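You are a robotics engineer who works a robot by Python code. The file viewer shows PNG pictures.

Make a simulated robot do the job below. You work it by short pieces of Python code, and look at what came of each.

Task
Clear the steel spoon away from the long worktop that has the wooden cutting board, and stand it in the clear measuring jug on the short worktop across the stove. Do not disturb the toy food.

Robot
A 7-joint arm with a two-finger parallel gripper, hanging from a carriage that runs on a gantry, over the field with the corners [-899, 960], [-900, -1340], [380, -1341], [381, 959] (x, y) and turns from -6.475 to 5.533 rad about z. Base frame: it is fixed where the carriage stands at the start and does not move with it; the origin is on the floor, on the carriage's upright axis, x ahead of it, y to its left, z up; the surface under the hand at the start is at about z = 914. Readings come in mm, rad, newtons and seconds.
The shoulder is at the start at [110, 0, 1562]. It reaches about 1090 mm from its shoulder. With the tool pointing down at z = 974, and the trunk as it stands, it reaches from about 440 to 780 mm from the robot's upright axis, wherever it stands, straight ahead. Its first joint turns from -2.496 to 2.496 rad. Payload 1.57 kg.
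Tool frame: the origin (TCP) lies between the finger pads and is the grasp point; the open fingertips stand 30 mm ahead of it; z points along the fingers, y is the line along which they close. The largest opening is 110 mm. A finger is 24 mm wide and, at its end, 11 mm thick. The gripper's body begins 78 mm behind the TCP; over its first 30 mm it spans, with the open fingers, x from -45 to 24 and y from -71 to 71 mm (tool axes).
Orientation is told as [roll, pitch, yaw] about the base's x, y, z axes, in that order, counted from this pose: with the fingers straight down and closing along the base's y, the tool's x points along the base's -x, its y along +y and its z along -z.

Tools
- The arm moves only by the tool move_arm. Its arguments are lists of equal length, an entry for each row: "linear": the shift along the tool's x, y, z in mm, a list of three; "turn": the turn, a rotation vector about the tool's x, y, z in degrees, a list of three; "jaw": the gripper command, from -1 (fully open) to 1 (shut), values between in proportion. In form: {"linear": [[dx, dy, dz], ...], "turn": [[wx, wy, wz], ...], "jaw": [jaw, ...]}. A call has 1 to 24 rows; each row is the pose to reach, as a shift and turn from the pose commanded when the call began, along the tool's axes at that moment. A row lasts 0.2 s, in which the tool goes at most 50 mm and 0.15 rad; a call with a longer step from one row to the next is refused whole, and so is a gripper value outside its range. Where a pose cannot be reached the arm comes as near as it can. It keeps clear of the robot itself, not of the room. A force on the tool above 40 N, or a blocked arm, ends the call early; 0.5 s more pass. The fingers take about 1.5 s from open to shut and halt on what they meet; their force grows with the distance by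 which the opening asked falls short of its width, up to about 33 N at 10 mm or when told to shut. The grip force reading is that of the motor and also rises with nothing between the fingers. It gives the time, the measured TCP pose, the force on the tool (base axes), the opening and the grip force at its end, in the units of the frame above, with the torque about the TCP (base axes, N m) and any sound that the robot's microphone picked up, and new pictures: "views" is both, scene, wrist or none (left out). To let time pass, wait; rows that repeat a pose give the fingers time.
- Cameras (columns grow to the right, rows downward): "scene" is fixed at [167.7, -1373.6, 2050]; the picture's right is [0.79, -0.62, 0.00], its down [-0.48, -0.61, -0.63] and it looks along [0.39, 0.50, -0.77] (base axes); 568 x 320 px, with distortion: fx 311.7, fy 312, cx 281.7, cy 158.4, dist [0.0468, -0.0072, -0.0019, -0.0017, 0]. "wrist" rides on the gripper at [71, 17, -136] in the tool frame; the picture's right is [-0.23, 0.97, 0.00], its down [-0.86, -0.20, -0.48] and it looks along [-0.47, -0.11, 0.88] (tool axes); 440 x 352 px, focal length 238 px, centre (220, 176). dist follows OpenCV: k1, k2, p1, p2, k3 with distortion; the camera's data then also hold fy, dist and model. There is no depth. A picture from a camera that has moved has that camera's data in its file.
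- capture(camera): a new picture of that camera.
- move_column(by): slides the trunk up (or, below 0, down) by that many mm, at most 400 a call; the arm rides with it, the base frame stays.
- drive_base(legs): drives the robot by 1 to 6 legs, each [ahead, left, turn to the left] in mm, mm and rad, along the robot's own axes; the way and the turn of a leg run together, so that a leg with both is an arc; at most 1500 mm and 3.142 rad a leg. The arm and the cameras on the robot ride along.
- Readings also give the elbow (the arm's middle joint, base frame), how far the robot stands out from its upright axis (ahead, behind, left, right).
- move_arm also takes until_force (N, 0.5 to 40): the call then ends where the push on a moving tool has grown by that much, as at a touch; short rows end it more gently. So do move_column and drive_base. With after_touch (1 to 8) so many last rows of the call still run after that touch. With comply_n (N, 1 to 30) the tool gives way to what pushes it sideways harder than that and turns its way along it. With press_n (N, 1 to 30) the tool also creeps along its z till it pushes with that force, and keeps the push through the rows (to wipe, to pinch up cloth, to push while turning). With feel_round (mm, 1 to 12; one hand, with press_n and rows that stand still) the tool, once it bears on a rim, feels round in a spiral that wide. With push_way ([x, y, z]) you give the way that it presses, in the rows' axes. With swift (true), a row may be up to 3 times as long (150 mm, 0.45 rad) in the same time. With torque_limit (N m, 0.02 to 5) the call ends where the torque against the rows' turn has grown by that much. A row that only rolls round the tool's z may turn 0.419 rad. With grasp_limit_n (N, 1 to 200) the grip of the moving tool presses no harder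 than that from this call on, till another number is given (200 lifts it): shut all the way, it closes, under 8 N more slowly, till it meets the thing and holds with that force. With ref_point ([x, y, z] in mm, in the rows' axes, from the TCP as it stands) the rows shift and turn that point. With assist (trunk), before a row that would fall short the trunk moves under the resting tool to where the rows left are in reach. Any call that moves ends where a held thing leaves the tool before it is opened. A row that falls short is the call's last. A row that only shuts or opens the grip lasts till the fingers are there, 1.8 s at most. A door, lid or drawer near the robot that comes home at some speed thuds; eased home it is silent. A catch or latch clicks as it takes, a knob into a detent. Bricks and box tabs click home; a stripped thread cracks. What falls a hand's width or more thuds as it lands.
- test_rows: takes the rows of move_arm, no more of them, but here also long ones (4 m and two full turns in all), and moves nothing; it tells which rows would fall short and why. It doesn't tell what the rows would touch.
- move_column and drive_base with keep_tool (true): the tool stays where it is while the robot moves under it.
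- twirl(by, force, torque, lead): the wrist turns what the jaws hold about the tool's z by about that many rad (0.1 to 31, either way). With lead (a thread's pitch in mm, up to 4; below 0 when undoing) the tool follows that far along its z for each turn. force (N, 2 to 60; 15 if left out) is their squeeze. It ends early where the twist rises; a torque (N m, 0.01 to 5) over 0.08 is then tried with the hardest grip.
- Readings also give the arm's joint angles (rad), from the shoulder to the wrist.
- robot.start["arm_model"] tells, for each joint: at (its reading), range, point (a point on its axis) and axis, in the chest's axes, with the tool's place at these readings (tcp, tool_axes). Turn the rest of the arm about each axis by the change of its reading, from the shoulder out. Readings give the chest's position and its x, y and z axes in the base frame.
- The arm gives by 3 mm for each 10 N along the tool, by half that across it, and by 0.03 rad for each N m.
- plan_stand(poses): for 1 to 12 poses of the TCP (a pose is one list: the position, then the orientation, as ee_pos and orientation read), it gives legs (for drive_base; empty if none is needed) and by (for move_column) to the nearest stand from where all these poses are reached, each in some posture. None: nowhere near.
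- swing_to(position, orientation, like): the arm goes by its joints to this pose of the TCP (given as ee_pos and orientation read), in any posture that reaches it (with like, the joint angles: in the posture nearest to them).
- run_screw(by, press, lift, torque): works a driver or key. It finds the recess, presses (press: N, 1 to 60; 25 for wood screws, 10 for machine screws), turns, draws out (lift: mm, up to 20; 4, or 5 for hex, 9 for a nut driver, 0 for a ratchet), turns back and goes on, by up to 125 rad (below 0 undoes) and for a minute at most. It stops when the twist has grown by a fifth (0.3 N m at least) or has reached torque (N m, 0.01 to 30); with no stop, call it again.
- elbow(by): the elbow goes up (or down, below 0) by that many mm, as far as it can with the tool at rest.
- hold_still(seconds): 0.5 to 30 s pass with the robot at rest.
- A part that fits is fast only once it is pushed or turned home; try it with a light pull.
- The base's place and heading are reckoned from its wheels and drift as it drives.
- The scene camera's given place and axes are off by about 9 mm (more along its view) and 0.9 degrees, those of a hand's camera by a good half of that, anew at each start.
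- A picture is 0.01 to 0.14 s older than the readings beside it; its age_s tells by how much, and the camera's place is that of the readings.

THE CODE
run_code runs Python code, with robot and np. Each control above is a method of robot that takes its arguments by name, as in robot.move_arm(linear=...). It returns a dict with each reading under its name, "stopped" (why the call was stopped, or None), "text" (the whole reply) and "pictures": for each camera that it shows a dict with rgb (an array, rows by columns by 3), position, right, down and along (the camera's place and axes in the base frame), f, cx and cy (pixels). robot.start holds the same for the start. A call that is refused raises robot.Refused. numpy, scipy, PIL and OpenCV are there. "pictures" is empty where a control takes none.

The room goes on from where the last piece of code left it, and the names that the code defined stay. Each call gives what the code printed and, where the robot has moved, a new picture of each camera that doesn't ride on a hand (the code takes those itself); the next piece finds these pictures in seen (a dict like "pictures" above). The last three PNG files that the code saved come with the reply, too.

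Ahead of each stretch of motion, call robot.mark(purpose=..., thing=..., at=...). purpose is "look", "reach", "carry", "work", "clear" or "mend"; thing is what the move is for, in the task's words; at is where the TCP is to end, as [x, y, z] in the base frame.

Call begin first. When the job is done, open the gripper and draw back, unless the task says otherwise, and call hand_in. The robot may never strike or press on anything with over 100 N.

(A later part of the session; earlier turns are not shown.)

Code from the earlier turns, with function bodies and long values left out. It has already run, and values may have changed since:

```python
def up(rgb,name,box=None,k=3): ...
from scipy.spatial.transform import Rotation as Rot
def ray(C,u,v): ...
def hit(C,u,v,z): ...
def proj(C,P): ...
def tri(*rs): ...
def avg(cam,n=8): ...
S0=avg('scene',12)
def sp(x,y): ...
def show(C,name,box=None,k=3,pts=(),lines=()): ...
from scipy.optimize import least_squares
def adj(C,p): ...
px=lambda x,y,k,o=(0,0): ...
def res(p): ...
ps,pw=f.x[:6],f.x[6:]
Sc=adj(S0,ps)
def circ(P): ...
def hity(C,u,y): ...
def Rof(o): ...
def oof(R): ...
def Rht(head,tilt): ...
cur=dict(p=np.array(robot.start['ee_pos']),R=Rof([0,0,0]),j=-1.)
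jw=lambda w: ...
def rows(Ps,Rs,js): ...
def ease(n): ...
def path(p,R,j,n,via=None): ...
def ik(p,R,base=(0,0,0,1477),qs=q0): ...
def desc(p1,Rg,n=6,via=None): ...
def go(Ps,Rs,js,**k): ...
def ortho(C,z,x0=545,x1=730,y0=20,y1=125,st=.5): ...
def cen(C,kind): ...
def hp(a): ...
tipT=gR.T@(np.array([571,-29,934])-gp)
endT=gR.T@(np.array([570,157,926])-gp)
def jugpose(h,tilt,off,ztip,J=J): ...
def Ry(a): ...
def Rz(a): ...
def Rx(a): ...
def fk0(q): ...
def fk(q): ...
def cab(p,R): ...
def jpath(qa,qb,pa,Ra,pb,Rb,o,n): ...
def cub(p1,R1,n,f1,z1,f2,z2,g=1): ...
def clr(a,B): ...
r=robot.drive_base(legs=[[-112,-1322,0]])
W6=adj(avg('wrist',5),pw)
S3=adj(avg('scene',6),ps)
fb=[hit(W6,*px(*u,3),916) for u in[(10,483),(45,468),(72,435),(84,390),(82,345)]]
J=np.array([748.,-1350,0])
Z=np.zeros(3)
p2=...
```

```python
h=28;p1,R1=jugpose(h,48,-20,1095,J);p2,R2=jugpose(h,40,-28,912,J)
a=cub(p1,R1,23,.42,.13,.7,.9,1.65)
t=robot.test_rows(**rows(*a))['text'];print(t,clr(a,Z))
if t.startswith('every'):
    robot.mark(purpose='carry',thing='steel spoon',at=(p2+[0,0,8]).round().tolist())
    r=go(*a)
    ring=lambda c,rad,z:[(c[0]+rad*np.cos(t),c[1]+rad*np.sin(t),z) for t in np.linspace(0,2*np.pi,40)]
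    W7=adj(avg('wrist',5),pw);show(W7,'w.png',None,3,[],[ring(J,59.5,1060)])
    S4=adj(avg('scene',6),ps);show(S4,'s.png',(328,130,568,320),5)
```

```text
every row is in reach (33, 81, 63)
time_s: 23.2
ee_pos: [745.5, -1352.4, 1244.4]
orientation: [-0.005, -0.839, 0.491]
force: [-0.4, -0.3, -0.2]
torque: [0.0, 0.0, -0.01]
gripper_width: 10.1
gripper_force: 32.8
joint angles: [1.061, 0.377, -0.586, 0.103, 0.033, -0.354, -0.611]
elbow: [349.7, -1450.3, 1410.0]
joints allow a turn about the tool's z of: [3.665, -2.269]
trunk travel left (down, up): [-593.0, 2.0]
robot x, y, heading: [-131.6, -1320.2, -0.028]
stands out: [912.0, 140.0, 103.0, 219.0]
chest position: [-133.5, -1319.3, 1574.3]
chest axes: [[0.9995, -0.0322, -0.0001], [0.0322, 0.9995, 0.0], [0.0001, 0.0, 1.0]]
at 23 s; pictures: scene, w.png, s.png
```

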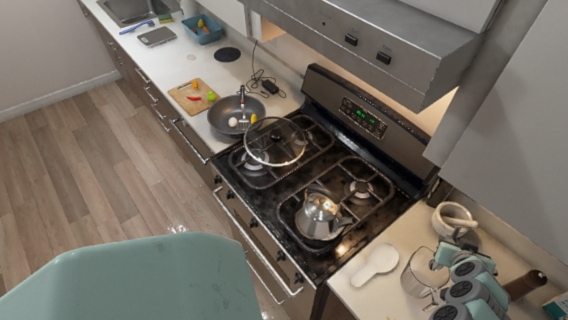

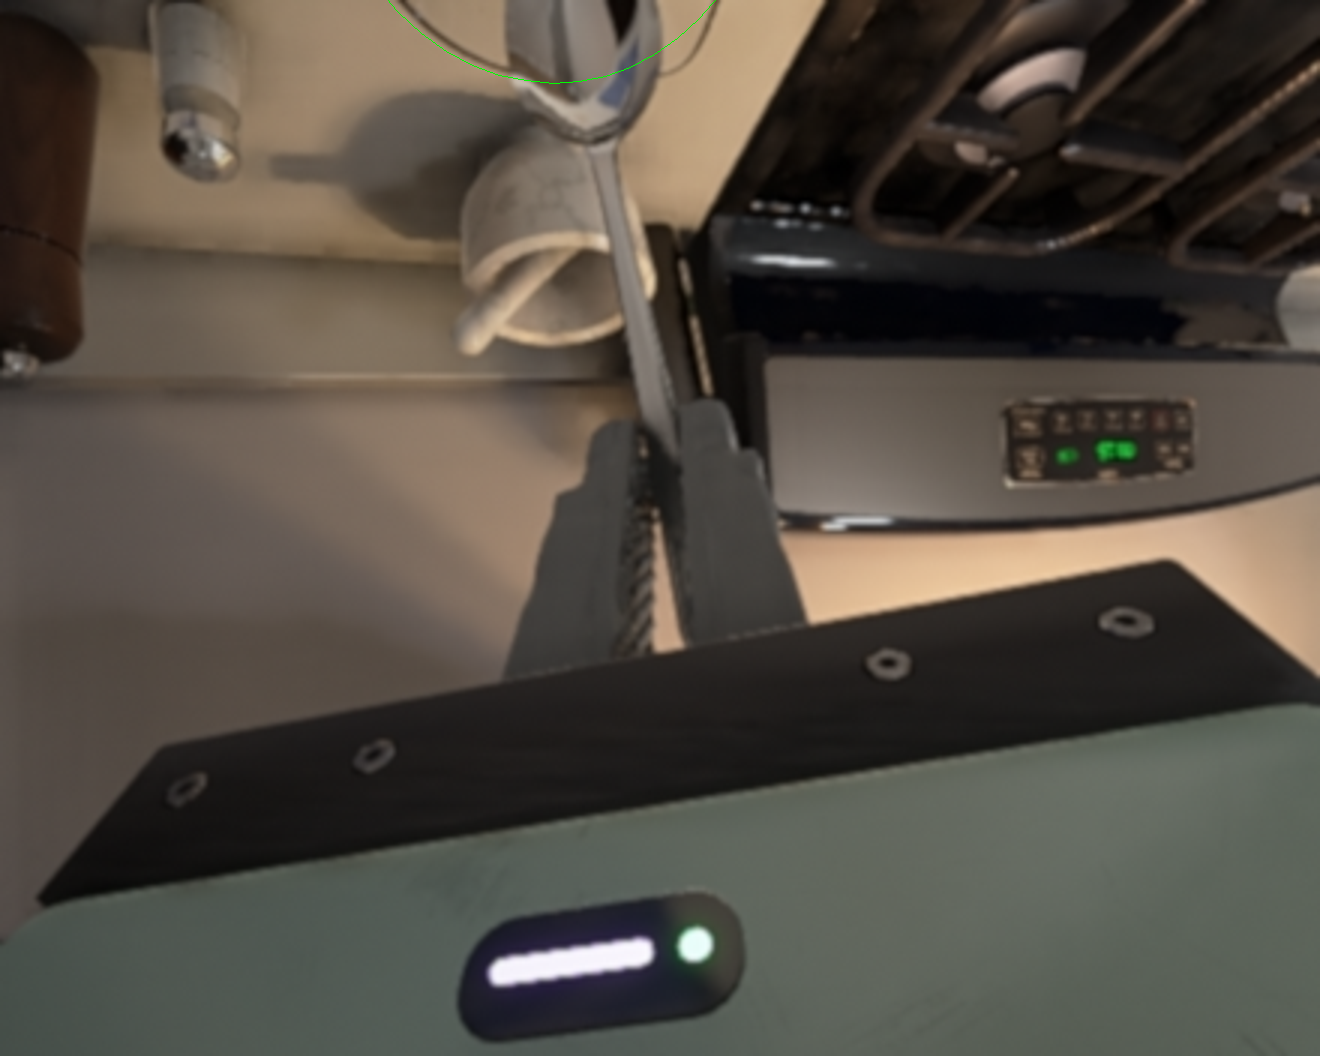

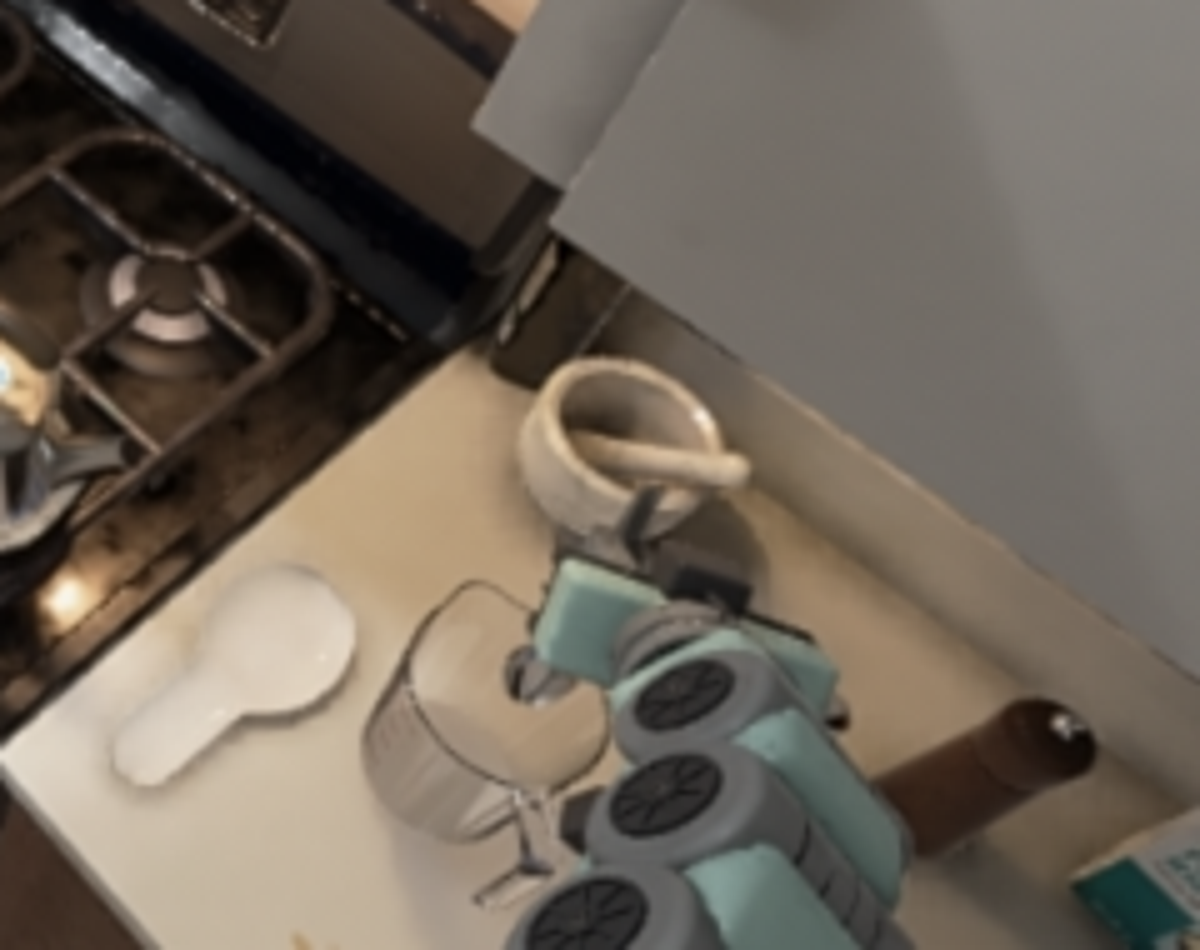

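```python
p3,R3=jugpose(h,39,-28,940,J)
a=path(p3,R3,1,11)
t=robot.test_rows(**rows(a[0]+[p3-[0,0,30]],a[1]+[R3],a[2]+[1]))['text'];print(t)
if t.startswith('every'):
    r=go(*a)
    W8=adj(avg('wrist',5),pw);show(W8,'w.png',None,3,[],[ring(J,59.5,1058)])
    S5=adj(avg('scene',6),ps);show(S5,'s.png',(370,220,490,320),9)
```

```text
every row is in reach
time_s: 25.8
ee_pos: [759.5, -1347.0, 1085.0]
orientation: [-0.008, -0.685, 0.49]
force: [-0.3, 0.1, -0.1]
torque: [-0.01, 0.03, -0.01]
gripper_width: 10.1
gripper_force: 33.1
joint angles: [0.557, 0.408, -0.265, 0.024, 0.278, -0.271, -0.756]
elbow: [400.0, -1423.9, 1360.7]
joints allow a turn about the tool's z of: [4.363, -2.094]
trunk travel left (down, up): [-593.0, 2.0]
robot x, y, heading: [-131.7, -1320.2, -0.028]
stands out: [925.0, 140.0, 105.0, 161.0]
chest position: [-133.5, -1319.3, 1573.9]
chest axes: [[0.9995, -0.0322, -0.0001], [0.0322, 0.9995, 0.0], [0.0001, 0.0, 1.0]]
at 26 s; pictures: scene, w.png, s.png
```

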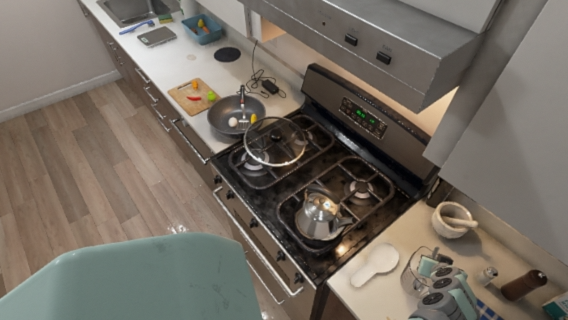

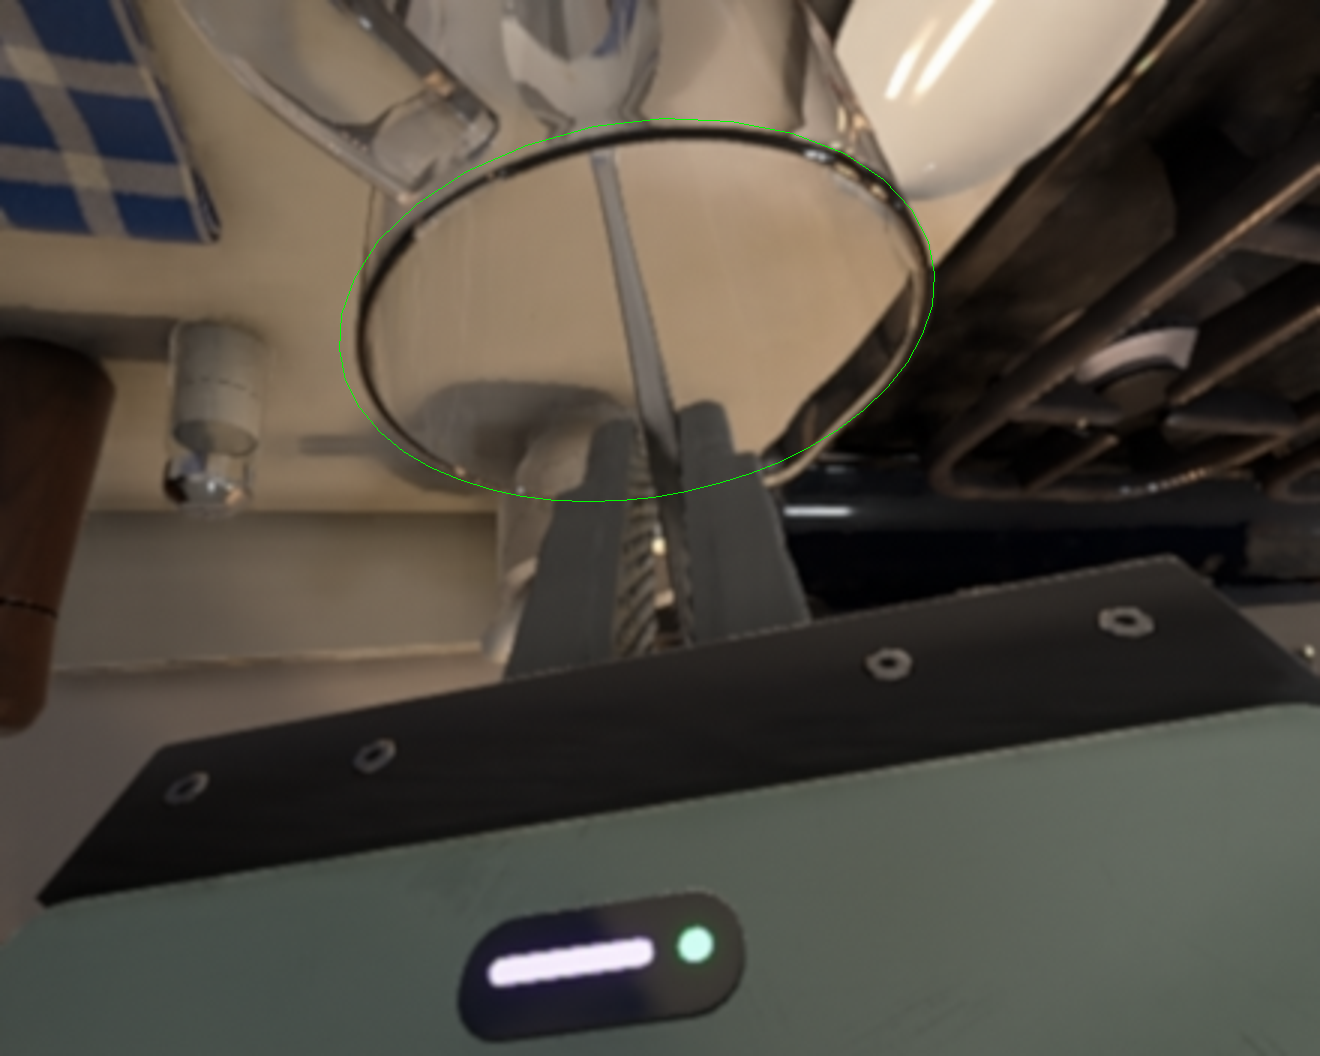

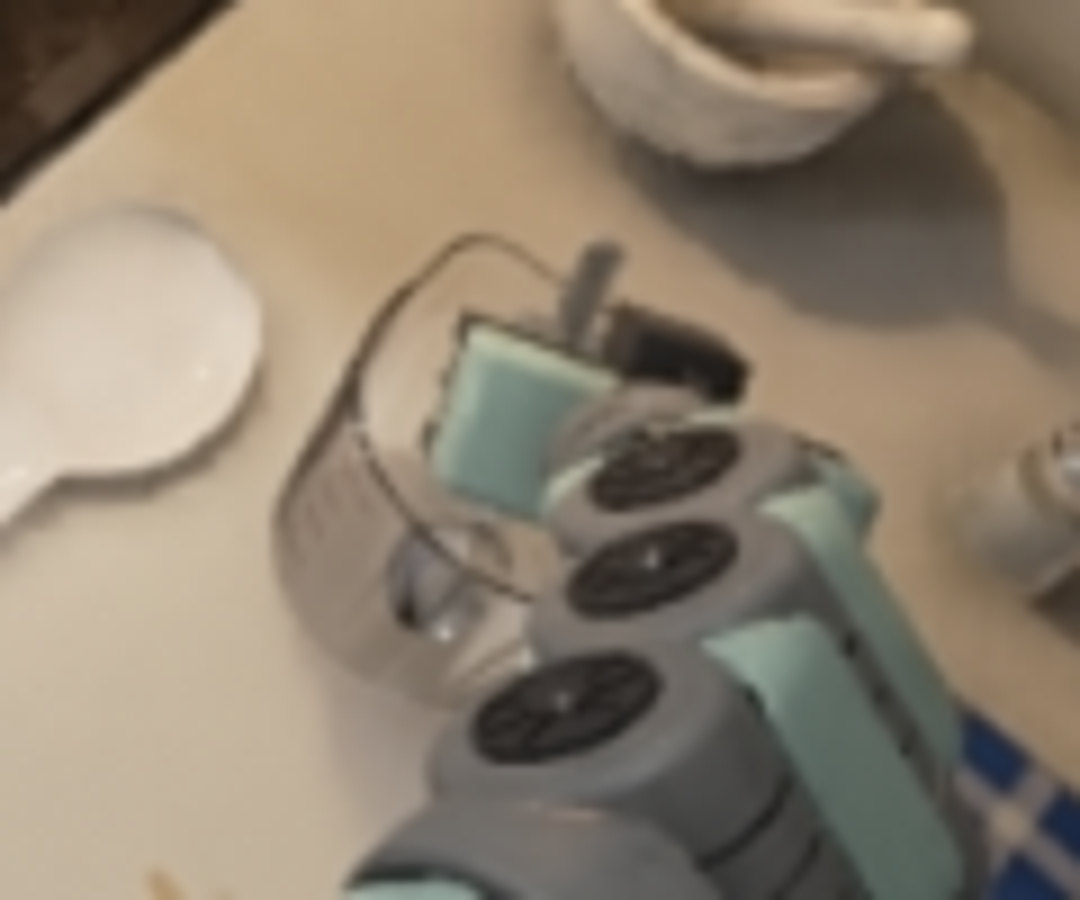

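```python
dz=np.cumsum([3,3,3,2,2]+[1.2]*11)
r=go([cur['p']-[0,0,d] for d in dz],[cur['R']]*len(dz),[1]*len(dz),until_force=1.8)
print('tip',cur['p']+cur['R']@tipT)
W9=adj(avg('wrist',5),pw);show(W9,'w.png',None,3,[],[ring(J,59,1054)])
S6=adj(avg('scene',6),ps);show(S6,'s.png',(370,220,490,320),9)
```

```text
time_s: 29.1
ee_pos: [758.4, -1346.1, 1064.1]
orientation: [-0.003, -0.683, 0.488]
force: [-0.2, 0.4, -0.6]
torque: [0.0, -0.02, 0.0]
gripper_width: 10.1
gripper_force: 32.5
joint angles: [0.471, 0.401, -0.209, 0.024, 0.335, -0.264, -0.812]
elbow: [400.8, -1420.0, 1346.9]
joints allow a turn about the tool's z of: [4.189, -2.094]
trunk travel left (down, up): [-592.0, 3.0]
robot x, y, heading: [-131.6, -1320.2, -0.028]
stands out: [923.0, 140.0, 102.0, 152.0]
chest position: [-133.5, -1319.3, 1573.9]
chest axes: [[0.9995, -0.0322, 0.0], [0.0322, 0.9995, 0.0], [0.0, 0.0, 1.0]]
stopped in row 14: the force on the tool changed by as much as was asked; the commanded pose now lies on the row's line, as far along as the tool got
tip [  725.44 -1362.6    918.2 ]
at 29 s; pictures: scene, w.png, s.png
```

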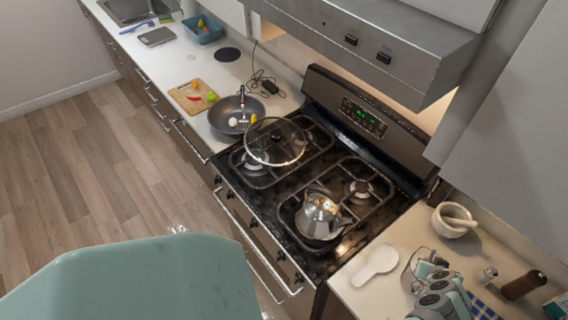

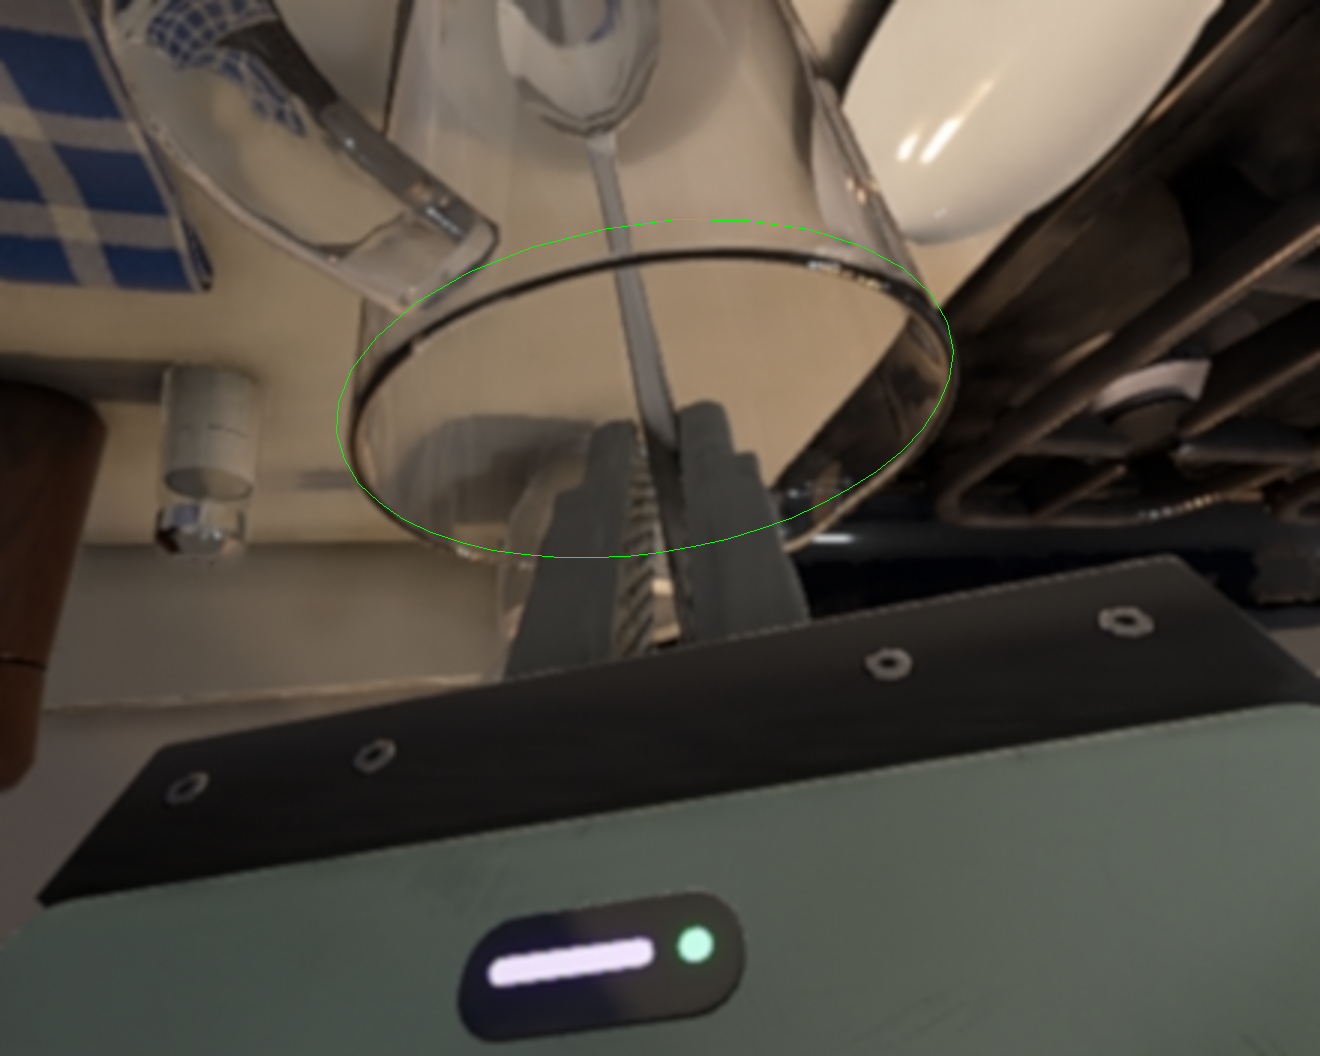

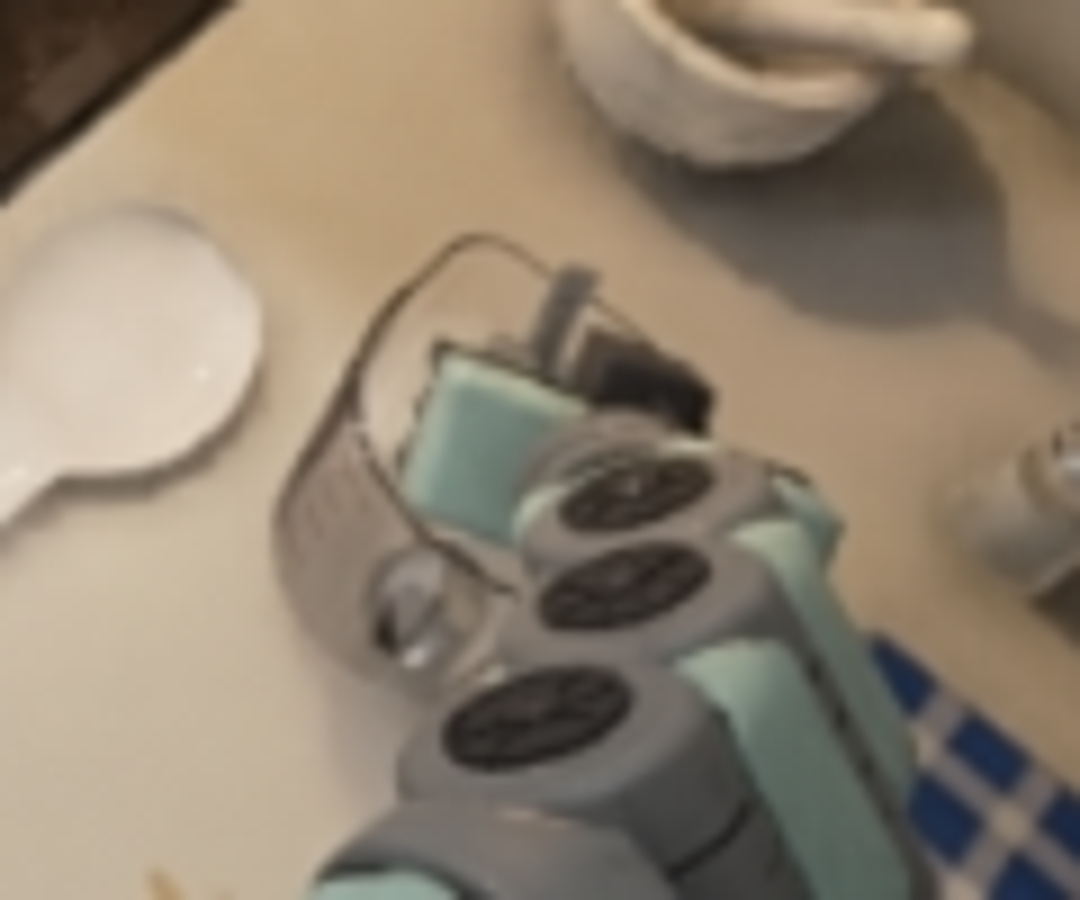

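```python
R=cur['R'];pe=cur['p']-150*R[:,2]+[0,0,10]
Ps,Rs,js=path(pe,Rht(h,30),jw(26),11);js=[jw(26)]*5+list(np.linspace(jw(40),-1,6))
Ps=[cur['p']]*4+Ps;Rs=[R]*4+Rs;js=[jw(26)]*4+js
t=robot.test_rows(**rows(Ps,Rs,js))['text'];print(t,min(cab(p,x) for p,x in zip(Ps,Rs)))
if t.startswith('every'):
    robot.mark(purpose='clear',thing='steel spoon',at=pe.round().tolist())
    r=go(Ps,Rs,js)
    W10=adj(avg('wrist',5),pw);show(W10,'w.png',None,3)
    S7=adj(avg('scene',6),ps);show(S7,'s.png',(370,220,490,320),9)
```

```text
every row is in reach 118.02513622119301
time_s: 33.0
ee_pos: [674.4, -1390.4, 1190.5]
orientation: [0.001, -0.525, 0.486]
force: [-0.8, -0.1, -0.5]
torque: [0.0, 0.01, -0.03]
gripper_width: 110.1
gripper_force: 0.2
joint angles: [0.705, 0.29, -0.426, 0.288, -0.211, -0.581, -0.714]
elbow: [351.4, -1399.9, 1360.2]
joints allow a turn about the tool's z of: [3.665, -2.443]
trunk travel left (down, up): [-592.0, 3.0]
robot x, y, heading: [-131.6, -1320.2, -0.028]
stands out: [863.0, 140.0, 107.0, 168.0]
chest position: [-133.5, -1319.3, 1573.9]
chest axes: [[0.9995, -0.0322, 0.0], [0.0322, 0.9995, 0.0], [0.0, 0.0, 1.0]]
at 33 s; pictures: scene, w.png, s.png
```

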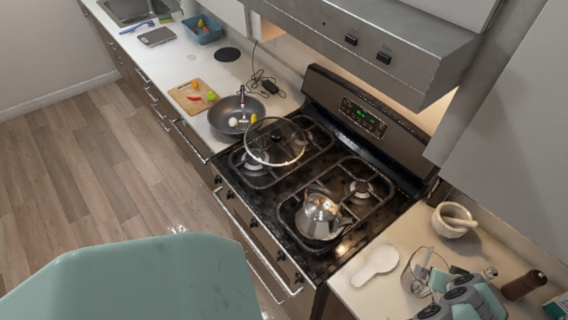

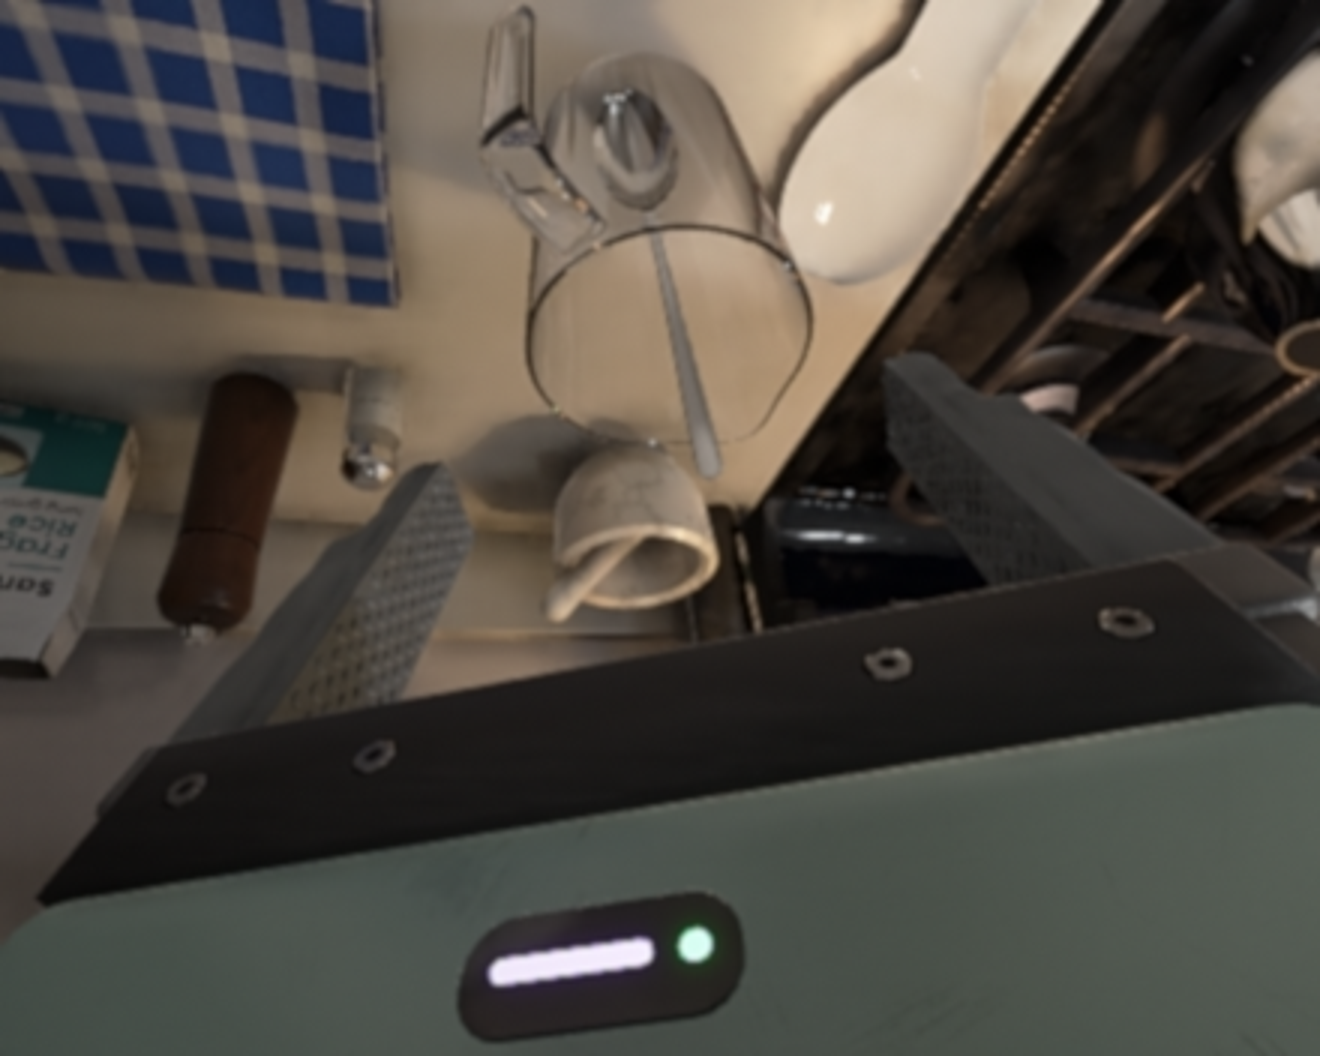

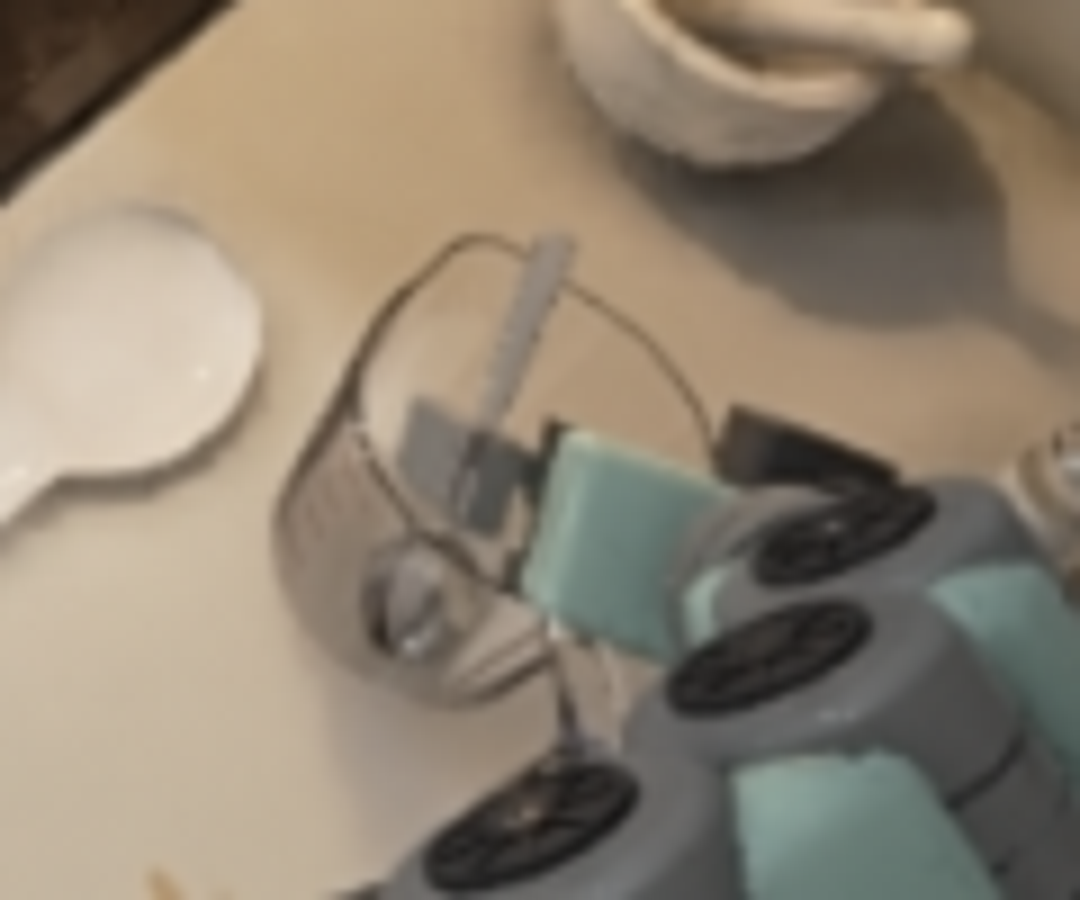

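```python
W11=adj(avg('wrist',5),pw);S8=adj(avg('scene',8),ps);show(W11,'w.png',(130,0,310,180),5)
A=np.hstack([S0['rgb'][0:180,130:320],S8['rgb'][0:180,130:320]]);up(A,'cmp.png',None,4)
```

```text
at 33 s; pictures: w.png, cmp.png
```

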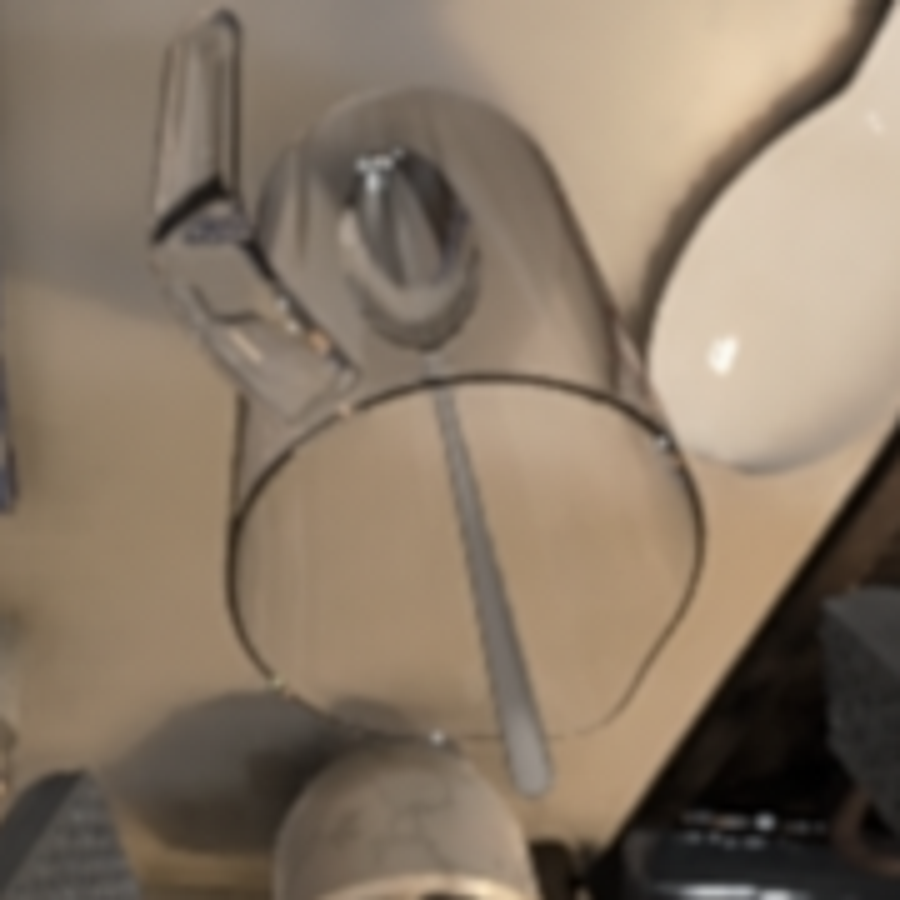

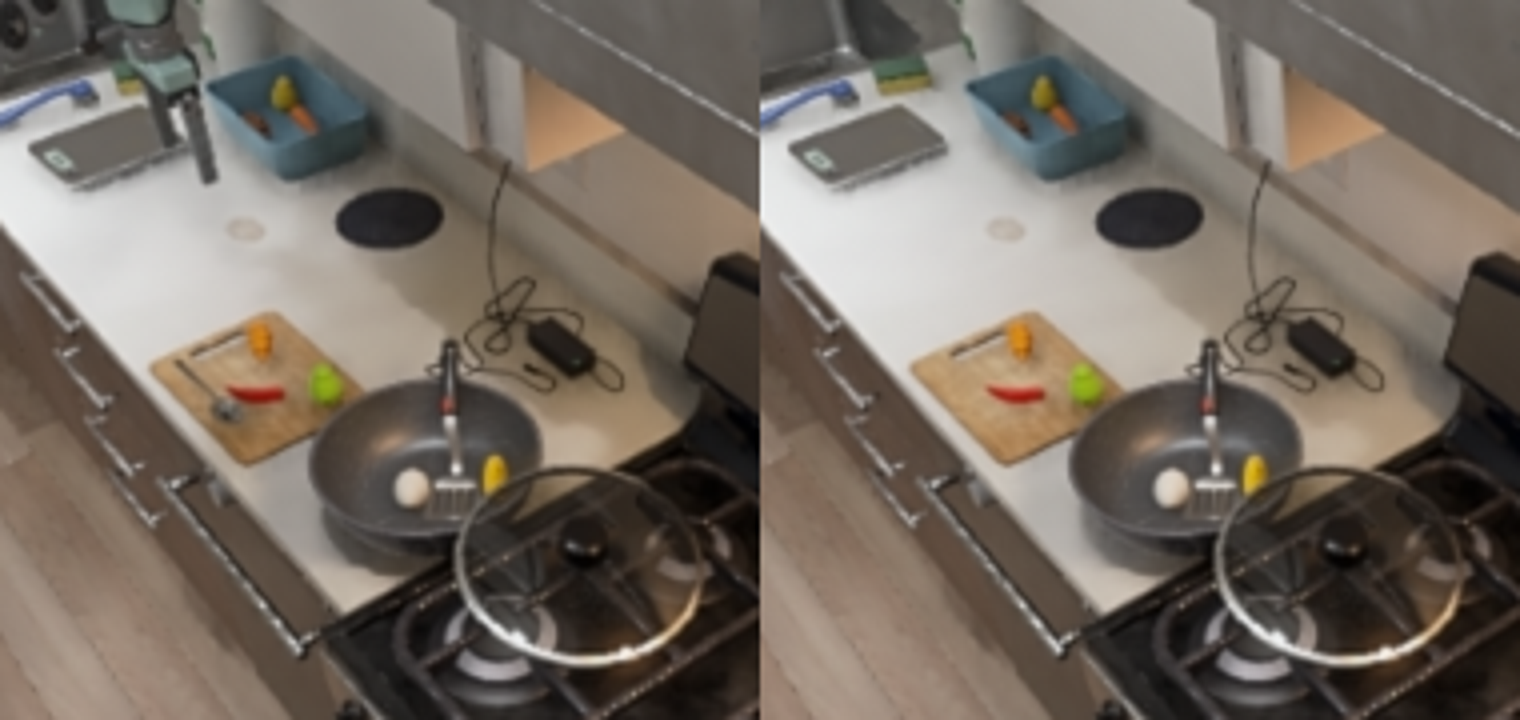

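Request:
hand_in()

```text
Handed in.
```

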